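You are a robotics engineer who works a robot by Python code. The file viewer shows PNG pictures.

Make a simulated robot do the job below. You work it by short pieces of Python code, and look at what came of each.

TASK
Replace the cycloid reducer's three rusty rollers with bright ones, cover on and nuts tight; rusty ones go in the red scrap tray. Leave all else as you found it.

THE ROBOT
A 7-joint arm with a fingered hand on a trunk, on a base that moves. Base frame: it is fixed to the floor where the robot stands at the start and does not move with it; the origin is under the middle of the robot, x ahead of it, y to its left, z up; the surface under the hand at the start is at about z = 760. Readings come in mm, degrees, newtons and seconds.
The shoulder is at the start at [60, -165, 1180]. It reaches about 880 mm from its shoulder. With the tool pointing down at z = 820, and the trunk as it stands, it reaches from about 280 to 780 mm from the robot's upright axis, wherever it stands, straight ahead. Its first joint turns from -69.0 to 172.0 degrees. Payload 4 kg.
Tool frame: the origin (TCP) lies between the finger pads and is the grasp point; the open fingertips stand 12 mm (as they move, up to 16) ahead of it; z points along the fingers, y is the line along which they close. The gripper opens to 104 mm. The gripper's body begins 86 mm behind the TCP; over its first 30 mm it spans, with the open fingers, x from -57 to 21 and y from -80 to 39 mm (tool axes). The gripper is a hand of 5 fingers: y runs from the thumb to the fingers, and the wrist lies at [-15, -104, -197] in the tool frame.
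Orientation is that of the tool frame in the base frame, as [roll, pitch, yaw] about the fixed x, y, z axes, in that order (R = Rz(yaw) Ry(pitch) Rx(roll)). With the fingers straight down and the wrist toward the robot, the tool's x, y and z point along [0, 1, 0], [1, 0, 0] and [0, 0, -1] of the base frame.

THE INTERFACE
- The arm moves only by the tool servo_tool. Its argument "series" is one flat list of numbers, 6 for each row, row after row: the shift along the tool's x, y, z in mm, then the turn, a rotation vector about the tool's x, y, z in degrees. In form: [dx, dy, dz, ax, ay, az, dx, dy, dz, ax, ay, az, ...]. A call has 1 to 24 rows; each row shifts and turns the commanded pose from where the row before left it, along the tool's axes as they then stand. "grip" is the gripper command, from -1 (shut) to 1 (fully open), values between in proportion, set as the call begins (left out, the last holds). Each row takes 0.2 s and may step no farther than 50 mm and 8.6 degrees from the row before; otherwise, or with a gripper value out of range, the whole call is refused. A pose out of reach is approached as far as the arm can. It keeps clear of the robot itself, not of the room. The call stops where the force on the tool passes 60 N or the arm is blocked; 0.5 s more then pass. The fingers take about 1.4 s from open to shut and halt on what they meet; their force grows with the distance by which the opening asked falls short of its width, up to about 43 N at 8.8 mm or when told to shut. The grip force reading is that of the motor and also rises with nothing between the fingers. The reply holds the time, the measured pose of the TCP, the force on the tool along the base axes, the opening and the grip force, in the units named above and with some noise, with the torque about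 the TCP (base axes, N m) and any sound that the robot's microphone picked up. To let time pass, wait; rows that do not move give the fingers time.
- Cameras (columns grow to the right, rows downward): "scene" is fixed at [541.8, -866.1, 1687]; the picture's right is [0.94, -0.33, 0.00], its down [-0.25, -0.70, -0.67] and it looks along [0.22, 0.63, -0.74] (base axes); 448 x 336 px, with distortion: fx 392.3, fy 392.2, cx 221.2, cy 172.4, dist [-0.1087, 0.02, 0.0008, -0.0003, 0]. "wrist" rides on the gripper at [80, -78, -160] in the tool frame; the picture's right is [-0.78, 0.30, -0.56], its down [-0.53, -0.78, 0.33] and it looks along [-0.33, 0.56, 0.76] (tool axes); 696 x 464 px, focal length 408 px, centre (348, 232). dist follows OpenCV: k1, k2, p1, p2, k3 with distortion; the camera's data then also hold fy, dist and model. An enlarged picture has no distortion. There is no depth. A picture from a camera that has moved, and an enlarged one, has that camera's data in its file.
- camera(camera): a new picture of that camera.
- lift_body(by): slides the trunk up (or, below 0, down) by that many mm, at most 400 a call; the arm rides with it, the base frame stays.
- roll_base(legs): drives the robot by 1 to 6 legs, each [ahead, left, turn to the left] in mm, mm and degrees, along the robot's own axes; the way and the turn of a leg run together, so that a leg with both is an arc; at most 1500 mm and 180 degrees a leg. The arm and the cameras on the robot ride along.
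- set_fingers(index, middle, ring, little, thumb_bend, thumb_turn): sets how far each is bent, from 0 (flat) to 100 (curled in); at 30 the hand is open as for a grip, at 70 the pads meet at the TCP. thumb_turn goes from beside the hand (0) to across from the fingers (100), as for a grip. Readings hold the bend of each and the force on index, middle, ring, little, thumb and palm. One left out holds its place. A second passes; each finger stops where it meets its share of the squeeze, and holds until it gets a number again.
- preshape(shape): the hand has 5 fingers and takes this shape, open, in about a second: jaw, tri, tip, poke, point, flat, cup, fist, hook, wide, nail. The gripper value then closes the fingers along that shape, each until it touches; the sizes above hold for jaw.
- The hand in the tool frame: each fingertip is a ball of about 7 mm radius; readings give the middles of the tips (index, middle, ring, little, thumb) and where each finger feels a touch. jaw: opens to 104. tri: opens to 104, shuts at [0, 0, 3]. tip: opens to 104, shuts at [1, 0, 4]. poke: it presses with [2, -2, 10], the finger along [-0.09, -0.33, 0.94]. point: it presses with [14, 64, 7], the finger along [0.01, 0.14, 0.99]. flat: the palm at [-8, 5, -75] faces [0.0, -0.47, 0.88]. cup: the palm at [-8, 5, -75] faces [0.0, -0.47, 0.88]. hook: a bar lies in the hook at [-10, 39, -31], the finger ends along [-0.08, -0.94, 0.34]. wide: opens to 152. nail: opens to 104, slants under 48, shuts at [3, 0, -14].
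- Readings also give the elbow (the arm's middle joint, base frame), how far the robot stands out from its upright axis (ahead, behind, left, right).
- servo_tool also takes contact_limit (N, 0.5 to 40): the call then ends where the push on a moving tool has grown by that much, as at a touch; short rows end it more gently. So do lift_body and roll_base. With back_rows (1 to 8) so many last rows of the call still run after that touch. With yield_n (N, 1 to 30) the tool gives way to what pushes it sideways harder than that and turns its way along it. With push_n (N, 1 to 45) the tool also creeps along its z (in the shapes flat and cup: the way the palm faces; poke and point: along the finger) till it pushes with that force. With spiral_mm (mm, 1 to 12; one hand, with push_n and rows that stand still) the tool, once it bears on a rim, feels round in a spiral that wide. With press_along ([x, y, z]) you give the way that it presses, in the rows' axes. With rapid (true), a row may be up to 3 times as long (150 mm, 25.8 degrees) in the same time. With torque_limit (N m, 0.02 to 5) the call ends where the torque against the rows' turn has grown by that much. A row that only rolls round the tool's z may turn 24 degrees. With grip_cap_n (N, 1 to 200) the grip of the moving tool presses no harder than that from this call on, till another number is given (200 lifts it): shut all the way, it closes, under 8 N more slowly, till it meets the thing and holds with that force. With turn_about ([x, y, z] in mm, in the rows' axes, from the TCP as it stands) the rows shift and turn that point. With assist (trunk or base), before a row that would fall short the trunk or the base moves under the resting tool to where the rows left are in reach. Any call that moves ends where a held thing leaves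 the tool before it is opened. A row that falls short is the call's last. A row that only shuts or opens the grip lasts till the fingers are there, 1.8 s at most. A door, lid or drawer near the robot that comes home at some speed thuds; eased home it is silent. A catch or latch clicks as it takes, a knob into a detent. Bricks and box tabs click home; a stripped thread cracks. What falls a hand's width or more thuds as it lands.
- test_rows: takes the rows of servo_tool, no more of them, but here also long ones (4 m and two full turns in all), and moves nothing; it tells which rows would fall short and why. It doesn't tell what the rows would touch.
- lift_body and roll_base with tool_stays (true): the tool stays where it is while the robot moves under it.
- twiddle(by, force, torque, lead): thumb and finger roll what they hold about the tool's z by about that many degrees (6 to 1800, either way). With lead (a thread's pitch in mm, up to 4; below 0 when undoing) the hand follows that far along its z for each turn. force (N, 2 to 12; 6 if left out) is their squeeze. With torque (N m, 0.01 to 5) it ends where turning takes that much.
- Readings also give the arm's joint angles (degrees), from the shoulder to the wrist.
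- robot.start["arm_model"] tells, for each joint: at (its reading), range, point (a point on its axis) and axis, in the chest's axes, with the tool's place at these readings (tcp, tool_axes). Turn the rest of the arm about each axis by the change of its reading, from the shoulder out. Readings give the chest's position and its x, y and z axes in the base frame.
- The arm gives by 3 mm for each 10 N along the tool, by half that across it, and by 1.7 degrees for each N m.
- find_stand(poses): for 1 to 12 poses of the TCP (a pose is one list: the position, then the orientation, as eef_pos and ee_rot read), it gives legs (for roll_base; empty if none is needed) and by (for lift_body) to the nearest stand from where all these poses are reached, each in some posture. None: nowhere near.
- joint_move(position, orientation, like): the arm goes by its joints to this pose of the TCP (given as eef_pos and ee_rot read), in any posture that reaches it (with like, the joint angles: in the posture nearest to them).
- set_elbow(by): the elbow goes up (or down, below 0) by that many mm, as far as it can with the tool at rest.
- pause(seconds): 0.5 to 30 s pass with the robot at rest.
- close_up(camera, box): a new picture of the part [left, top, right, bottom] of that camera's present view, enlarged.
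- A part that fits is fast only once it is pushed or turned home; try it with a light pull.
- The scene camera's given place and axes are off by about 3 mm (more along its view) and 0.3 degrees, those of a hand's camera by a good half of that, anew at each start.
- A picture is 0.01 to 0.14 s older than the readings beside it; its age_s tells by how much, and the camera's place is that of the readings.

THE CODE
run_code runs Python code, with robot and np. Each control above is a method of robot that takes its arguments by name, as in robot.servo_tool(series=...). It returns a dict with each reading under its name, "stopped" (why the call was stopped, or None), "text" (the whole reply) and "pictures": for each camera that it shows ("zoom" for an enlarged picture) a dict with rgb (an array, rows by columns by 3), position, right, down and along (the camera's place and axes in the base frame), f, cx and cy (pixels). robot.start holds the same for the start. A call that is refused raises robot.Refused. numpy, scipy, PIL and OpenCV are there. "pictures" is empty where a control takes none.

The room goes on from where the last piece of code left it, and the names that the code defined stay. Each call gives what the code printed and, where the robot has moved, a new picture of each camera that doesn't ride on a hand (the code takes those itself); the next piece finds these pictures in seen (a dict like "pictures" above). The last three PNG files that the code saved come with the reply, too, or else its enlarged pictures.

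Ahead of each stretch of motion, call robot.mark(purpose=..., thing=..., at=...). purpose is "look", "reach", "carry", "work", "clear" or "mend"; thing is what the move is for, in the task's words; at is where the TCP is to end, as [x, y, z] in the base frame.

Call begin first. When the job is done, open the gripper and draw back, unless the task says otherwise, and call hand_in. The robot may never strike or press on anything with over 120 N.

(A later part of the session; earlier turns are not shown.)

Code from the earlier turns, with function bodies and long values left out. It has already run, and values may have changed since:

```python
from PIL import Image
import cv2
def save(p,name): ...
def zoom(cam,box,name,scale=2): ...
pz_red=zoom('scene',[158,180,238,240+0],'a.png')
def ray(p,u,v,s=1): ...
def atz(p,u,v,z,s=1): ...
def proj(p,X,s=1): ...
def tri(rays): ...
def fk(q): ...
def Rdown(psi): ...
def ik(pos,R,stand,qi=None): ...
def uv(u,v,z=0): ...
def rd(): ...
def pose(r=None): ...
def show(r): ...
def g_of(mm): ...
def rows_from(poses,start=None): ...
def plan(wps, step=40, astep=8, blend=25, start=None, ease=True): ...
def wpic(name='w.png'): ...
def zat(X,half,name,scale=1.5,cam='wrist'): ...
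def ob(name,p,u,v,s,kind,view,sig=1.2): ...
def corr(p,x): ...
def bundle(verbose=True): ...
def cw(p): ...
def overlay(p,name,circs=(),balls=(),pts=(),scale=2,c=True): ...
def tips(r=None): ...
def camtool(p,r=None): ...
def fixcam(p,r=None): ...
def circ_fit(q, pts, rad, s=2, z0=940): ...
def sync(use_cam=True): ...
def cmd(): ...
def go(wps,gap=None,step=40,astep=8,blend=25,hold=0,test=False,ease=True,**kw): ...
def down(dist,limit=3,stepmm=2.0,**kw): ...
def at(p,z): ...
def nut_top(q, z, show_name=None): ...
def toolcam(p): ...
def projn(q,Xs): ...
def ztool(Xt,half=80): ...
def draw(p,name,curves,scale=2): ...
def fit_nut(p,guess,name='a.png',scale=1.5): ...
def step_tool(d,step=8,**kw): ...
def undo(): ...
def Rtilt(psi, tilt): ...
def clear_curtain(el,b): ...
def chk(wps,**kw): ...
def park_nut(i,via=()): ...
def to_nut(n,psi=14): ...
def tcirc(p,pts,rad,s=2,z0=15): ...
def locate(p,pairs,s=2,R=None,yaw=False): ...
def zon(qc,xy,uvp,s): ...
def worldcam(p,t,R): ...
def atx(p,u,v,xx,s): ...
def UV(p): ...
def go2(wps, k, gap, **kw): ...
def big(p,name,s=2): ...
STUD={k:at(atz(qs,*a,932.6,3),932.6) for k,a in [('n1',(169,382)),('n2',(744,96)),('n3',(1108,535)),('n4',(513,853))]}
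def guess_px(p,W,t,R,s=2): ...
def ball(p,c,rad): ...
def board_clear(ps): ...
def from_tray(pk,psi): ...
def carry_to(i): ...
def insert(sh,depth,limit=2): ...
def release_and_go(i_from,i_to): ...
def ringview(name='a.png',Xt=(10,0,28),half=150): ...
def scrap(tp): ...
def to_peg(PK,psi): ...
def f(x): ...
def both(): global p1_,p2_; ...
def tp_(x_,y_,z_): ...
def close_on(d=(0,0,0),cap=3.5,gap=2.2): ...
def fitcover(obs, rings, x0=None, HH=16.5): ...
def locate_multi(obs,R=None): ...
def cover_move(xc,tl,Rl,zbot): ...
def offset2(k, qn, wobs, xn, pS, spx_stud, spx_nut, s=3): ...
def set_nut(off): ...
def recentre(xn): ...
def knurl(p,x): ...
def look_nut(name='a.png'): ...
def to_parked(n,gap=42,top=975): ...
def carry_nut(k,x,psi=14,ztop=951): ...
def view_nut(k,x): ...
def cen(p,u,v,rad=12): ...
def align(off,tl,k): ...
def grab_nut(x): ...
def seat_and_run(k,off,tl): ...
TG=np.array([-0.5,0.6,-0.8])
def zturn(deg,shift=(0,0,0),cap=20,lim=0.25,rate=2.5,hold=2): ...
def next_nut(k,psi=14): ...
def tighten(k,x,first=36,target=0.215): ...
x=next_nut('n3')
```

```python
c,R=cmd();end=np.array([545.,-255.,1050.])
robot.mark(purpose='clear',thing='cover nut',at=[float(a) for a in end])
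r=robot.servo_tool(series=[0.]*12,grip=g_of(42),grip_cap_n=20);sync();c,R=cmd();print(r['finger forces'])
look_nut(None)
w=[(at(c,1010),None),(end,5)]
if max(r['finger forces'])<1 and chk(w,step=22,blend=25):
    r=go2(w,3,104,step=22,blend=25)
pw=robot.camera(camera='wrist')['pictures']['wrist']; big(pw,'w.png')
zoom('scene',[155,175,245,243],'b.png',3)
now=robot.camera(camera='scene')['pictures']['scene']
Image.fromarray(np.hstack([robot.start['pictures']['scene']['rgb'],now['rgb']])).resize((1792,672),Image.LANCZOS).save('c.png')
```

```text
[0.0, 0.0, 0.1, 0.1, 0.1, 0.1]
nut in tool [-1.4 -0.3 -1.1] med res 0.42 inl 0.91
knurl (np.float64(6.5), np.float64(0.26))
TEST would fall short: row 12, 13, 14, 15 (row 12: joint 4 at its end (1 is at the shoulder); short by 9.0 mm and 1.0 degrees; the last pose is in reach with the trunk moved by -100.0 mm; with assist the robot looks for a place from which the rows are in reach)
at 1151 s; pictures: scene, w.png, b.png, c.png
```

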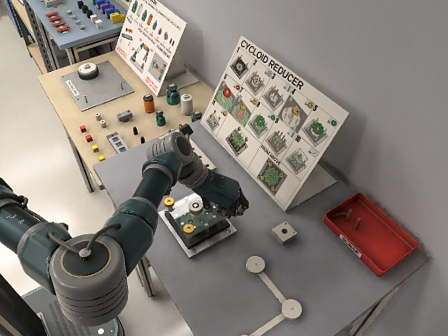

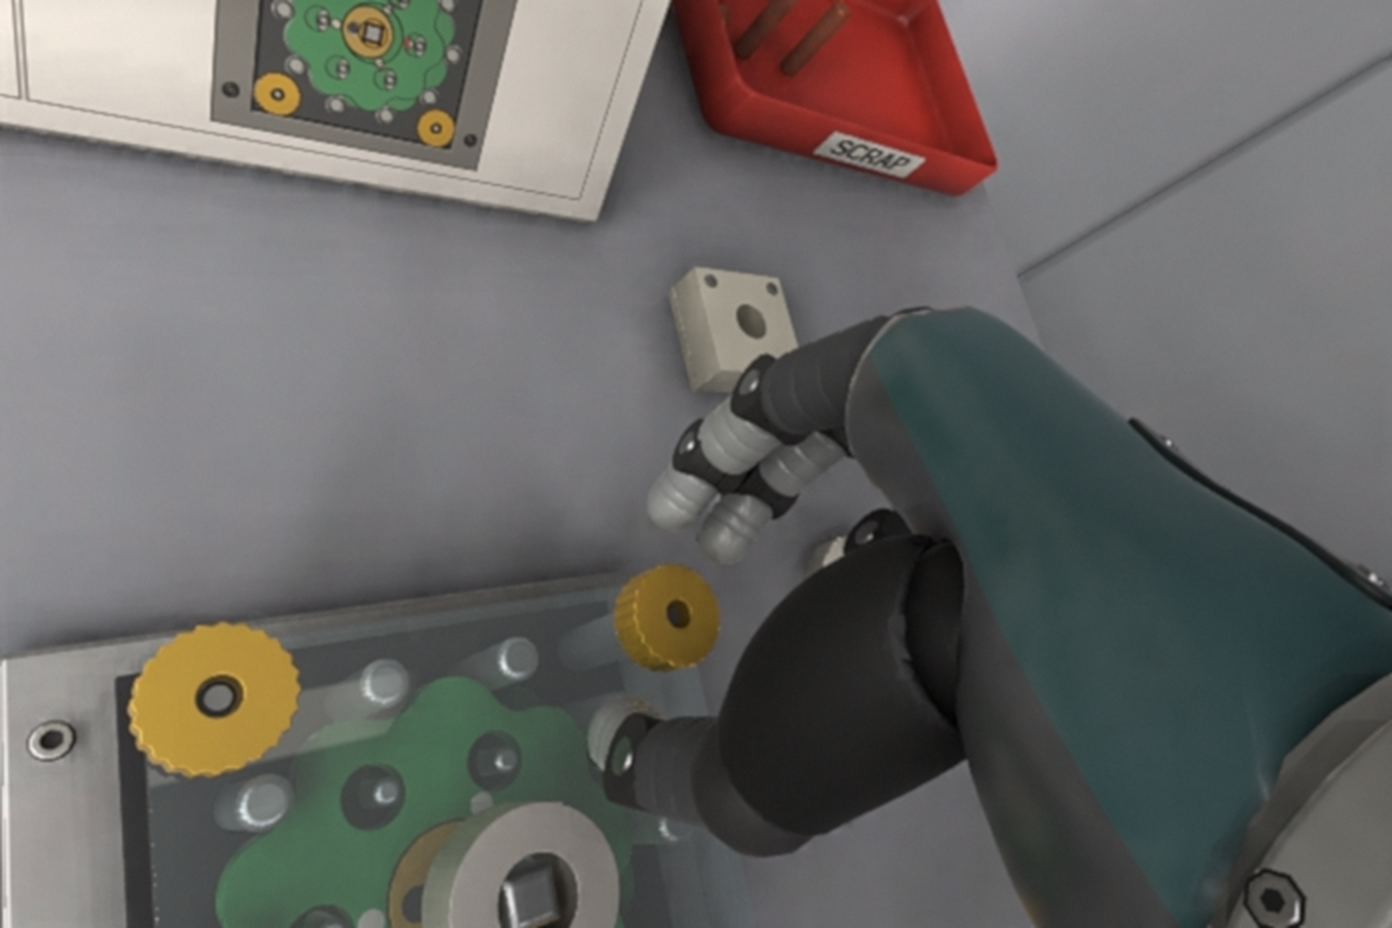

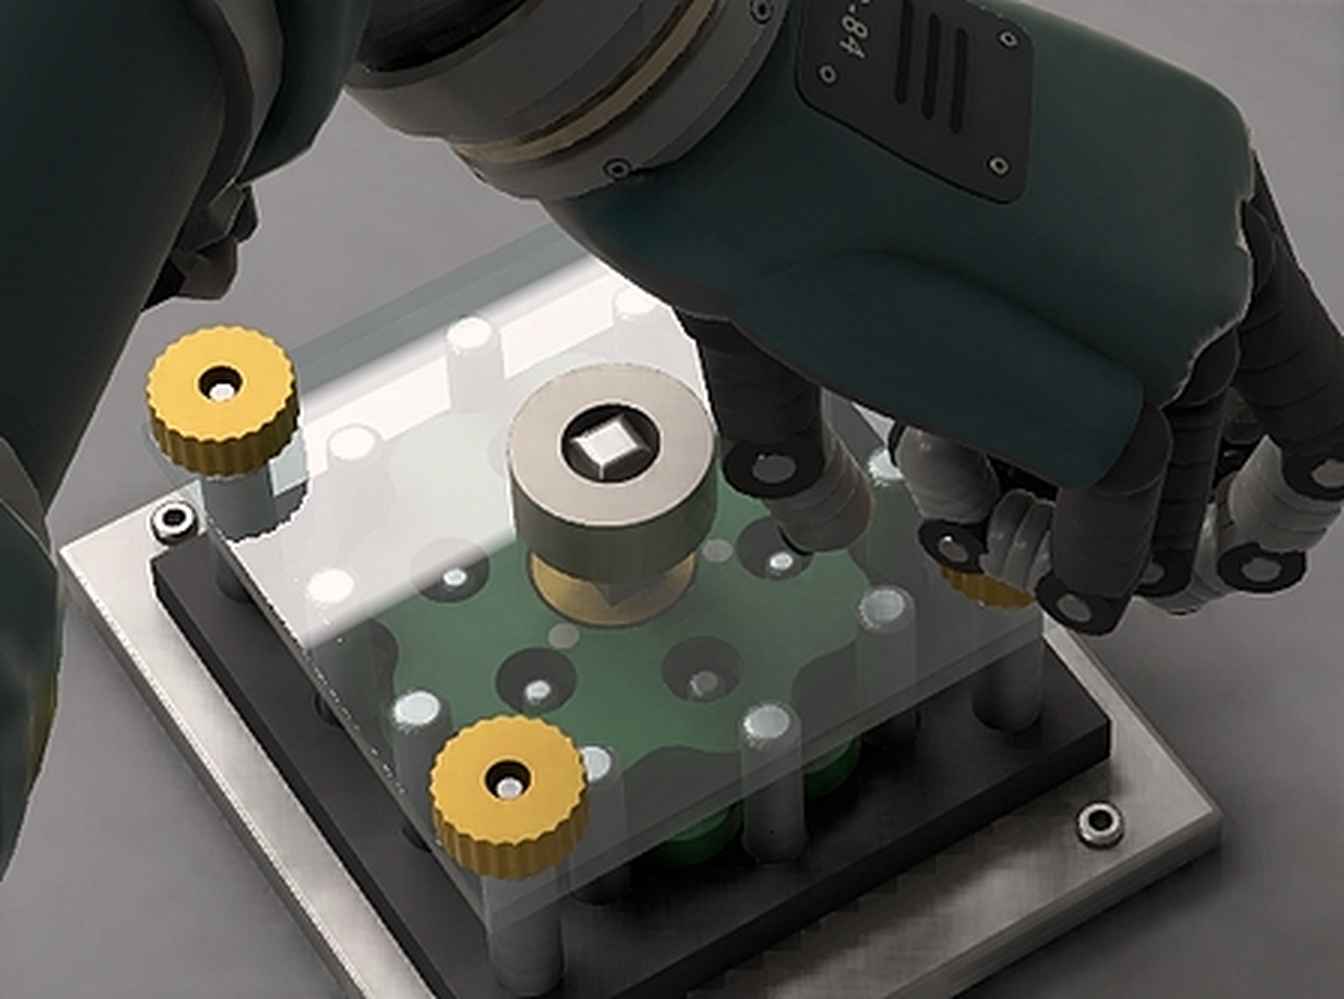

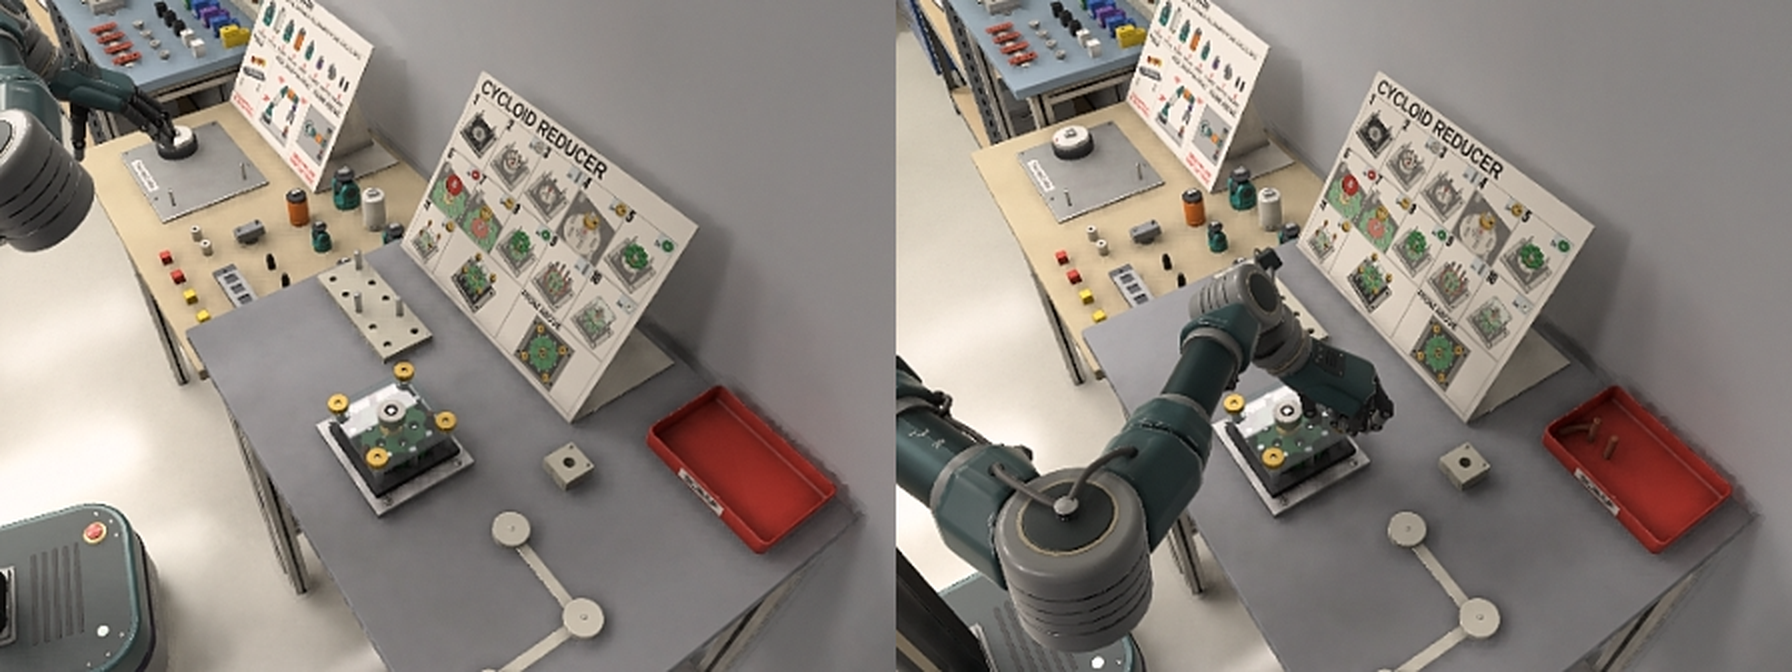

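```python
c,R=cmd();end=np.array([630.,-235.,1060.])
w=[(at(c,1010),None),(end,5)]
if chk(w,step=22,blend=25):
    robot.mark(purpose='clear',thing='cover nut',at=[float(a) for a in end])
    r=go2(w,3,104,step=22,blend=25)
pw=robot.camera(camera='wrist')['pictures']['wrist']; big(pw,'w.png')
zoom('scene',[155,175,245,243],'b.png',3)
zoom('scene',[315,185,425,280],'c.png',2)
```

```text
t 1154.6 pos [629.9, -235.3, 1059.1] rot [-179.9, 0.4, 94.7] F [-0.3, -0.1, -1.4] T [-0.01, 0.02, 0.01] gap 98.9 gf 0.0 stop None
   tips [9.0, 59.4, 2.9] [0.2, -59.3, 1.8] ff [0.0, 0.1, 0.0, 0.0, 0.0, 0.1] q [112.6, 68.3, -98.1, 135.4, -111.0, 85.0, -103.0]
   >> joints allow a turn about the tool's z of: [300.0, -50.0]
   >> stops so far: 3
at 1155 s; pictures: scene, w.png, b.png, c.png
```

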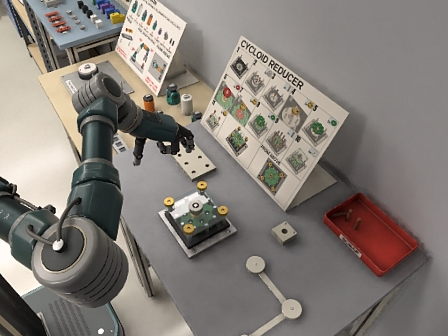

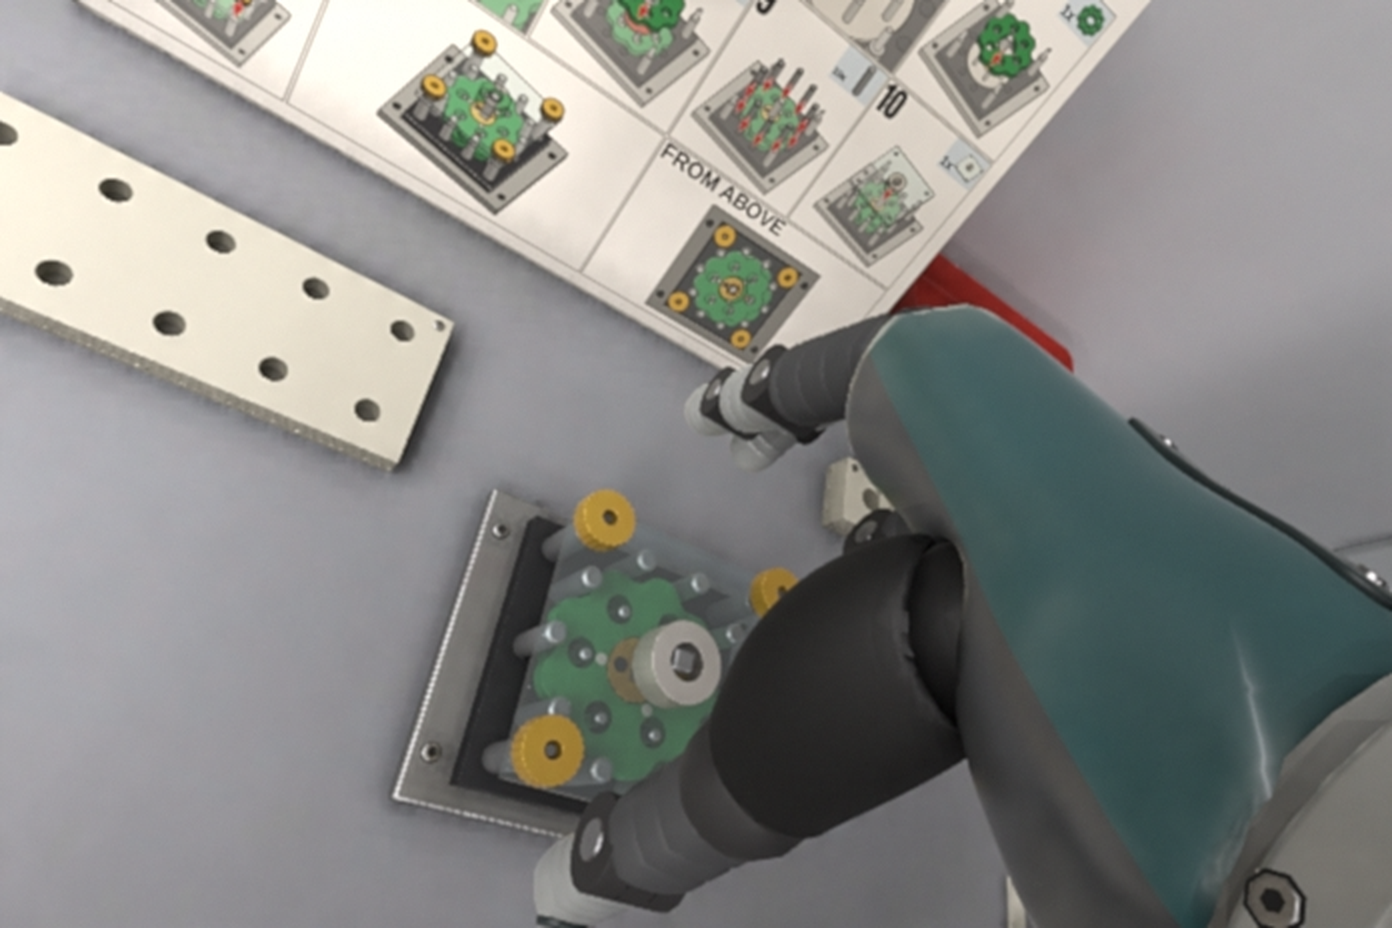

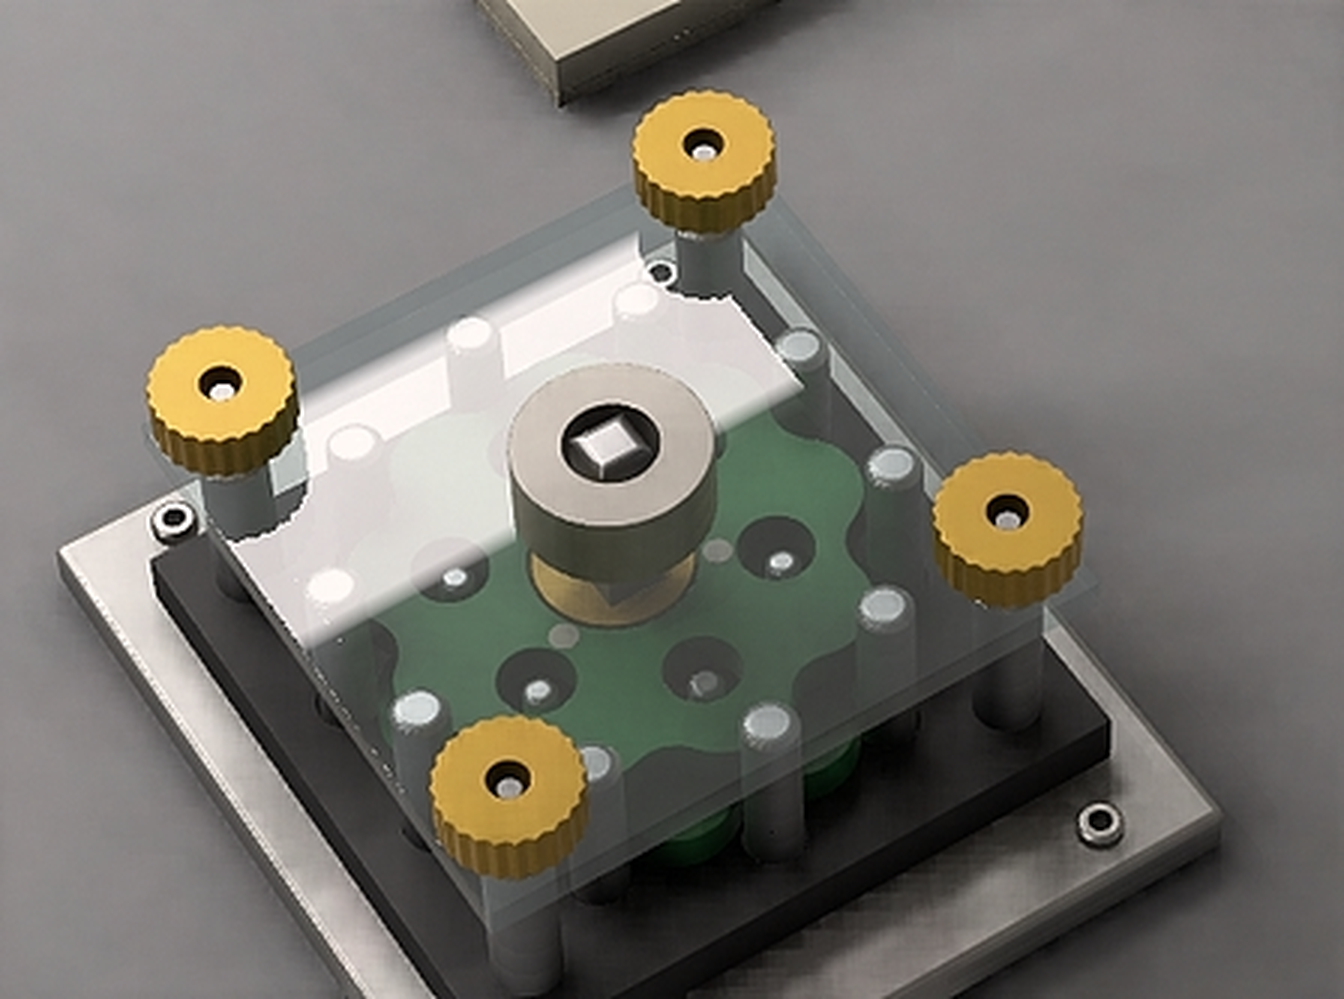

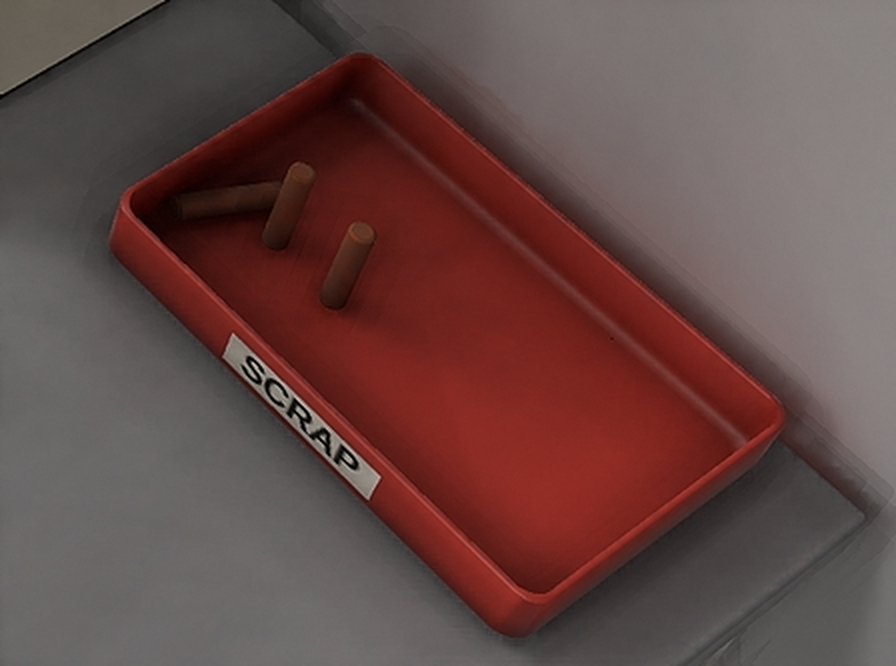

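```python
for nm in ('pz_red','pz_red2','pz_all'):
    p=globals()[nm];print(nm,p['rgb'].shape,np.round(p['position']),round(p['f'],1),round(p['cx'],1),round(p['cy'],1))
p0=pz_red;p1=robot.close_up(camera='scene',box=[155,175,245,243])['pictures']['zoom']
a,b=cw(p0),cw(p1)
def K(p): return np.array([[p['f'],0,p['cx']],[0,p['f'],p['cy']],[0,0,1]])
def M(p): return np.array([p['right'],p['down'],p['along']])
Hm=K(b)@M(b)@M(a).T@np.linalg.inv(K(a))
w0=cv2.warpPerspective(p0['rgb'],Hm,p1['rgb'].shape[1::-1],flags=cv2.INTER_CUBIC)
im=np.hstack([w0,p1['rgb'],np.clip(np.abs(w0.astype(int)-p1['rgb'])*3,0,255).astype(np.uint8)])
Image.fromarray(im).resize((int(im.shape[1]*1.4),int(im.shape[0]*1.4)),Image.LANCZOS).save('a.png')
```

```text
pz_red (333, 448, 3) [ 542. -866. 1687.] 2163.3 352.7 -42.1
pz_red2 (333, 448, 3) [ 542. -866. 1687.] 1436.6 302.1 -9.5
pz_all (333, 448, 3) [ 542. -866. 1687.] 366.2 220.8 171.2
at 1155 s; pictures: a.png
```

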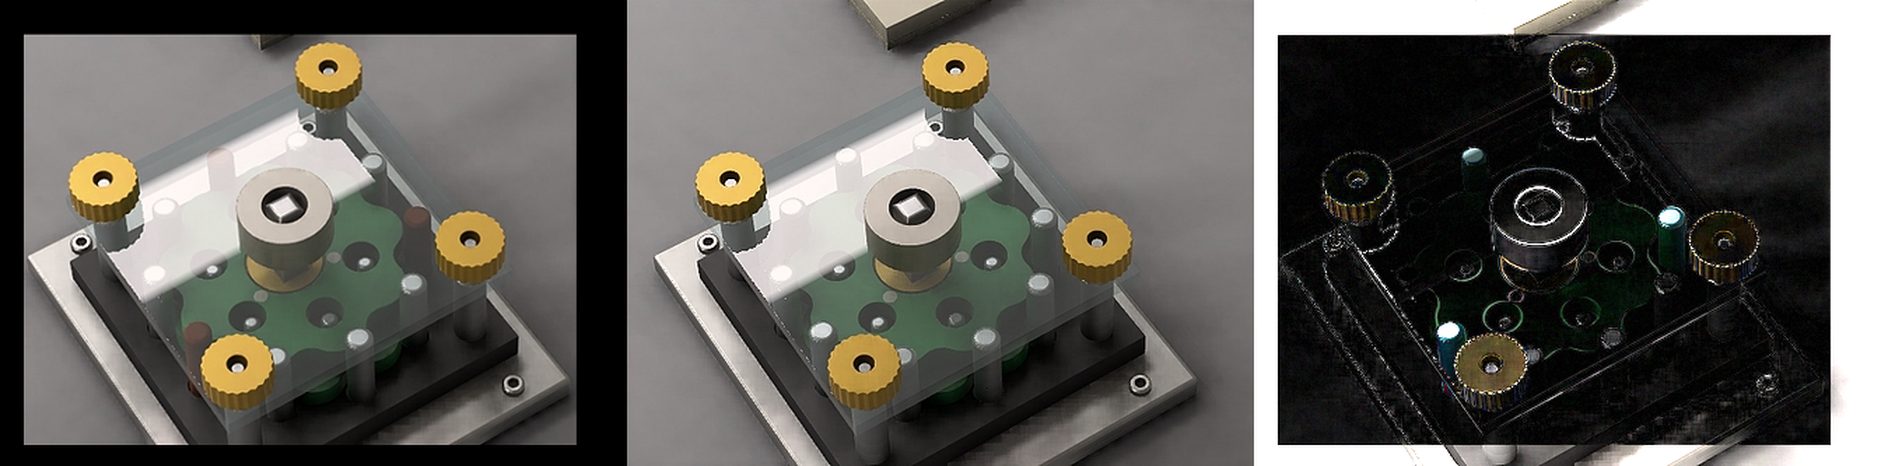

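Request:
hand_in()

```text
Handed in.
```

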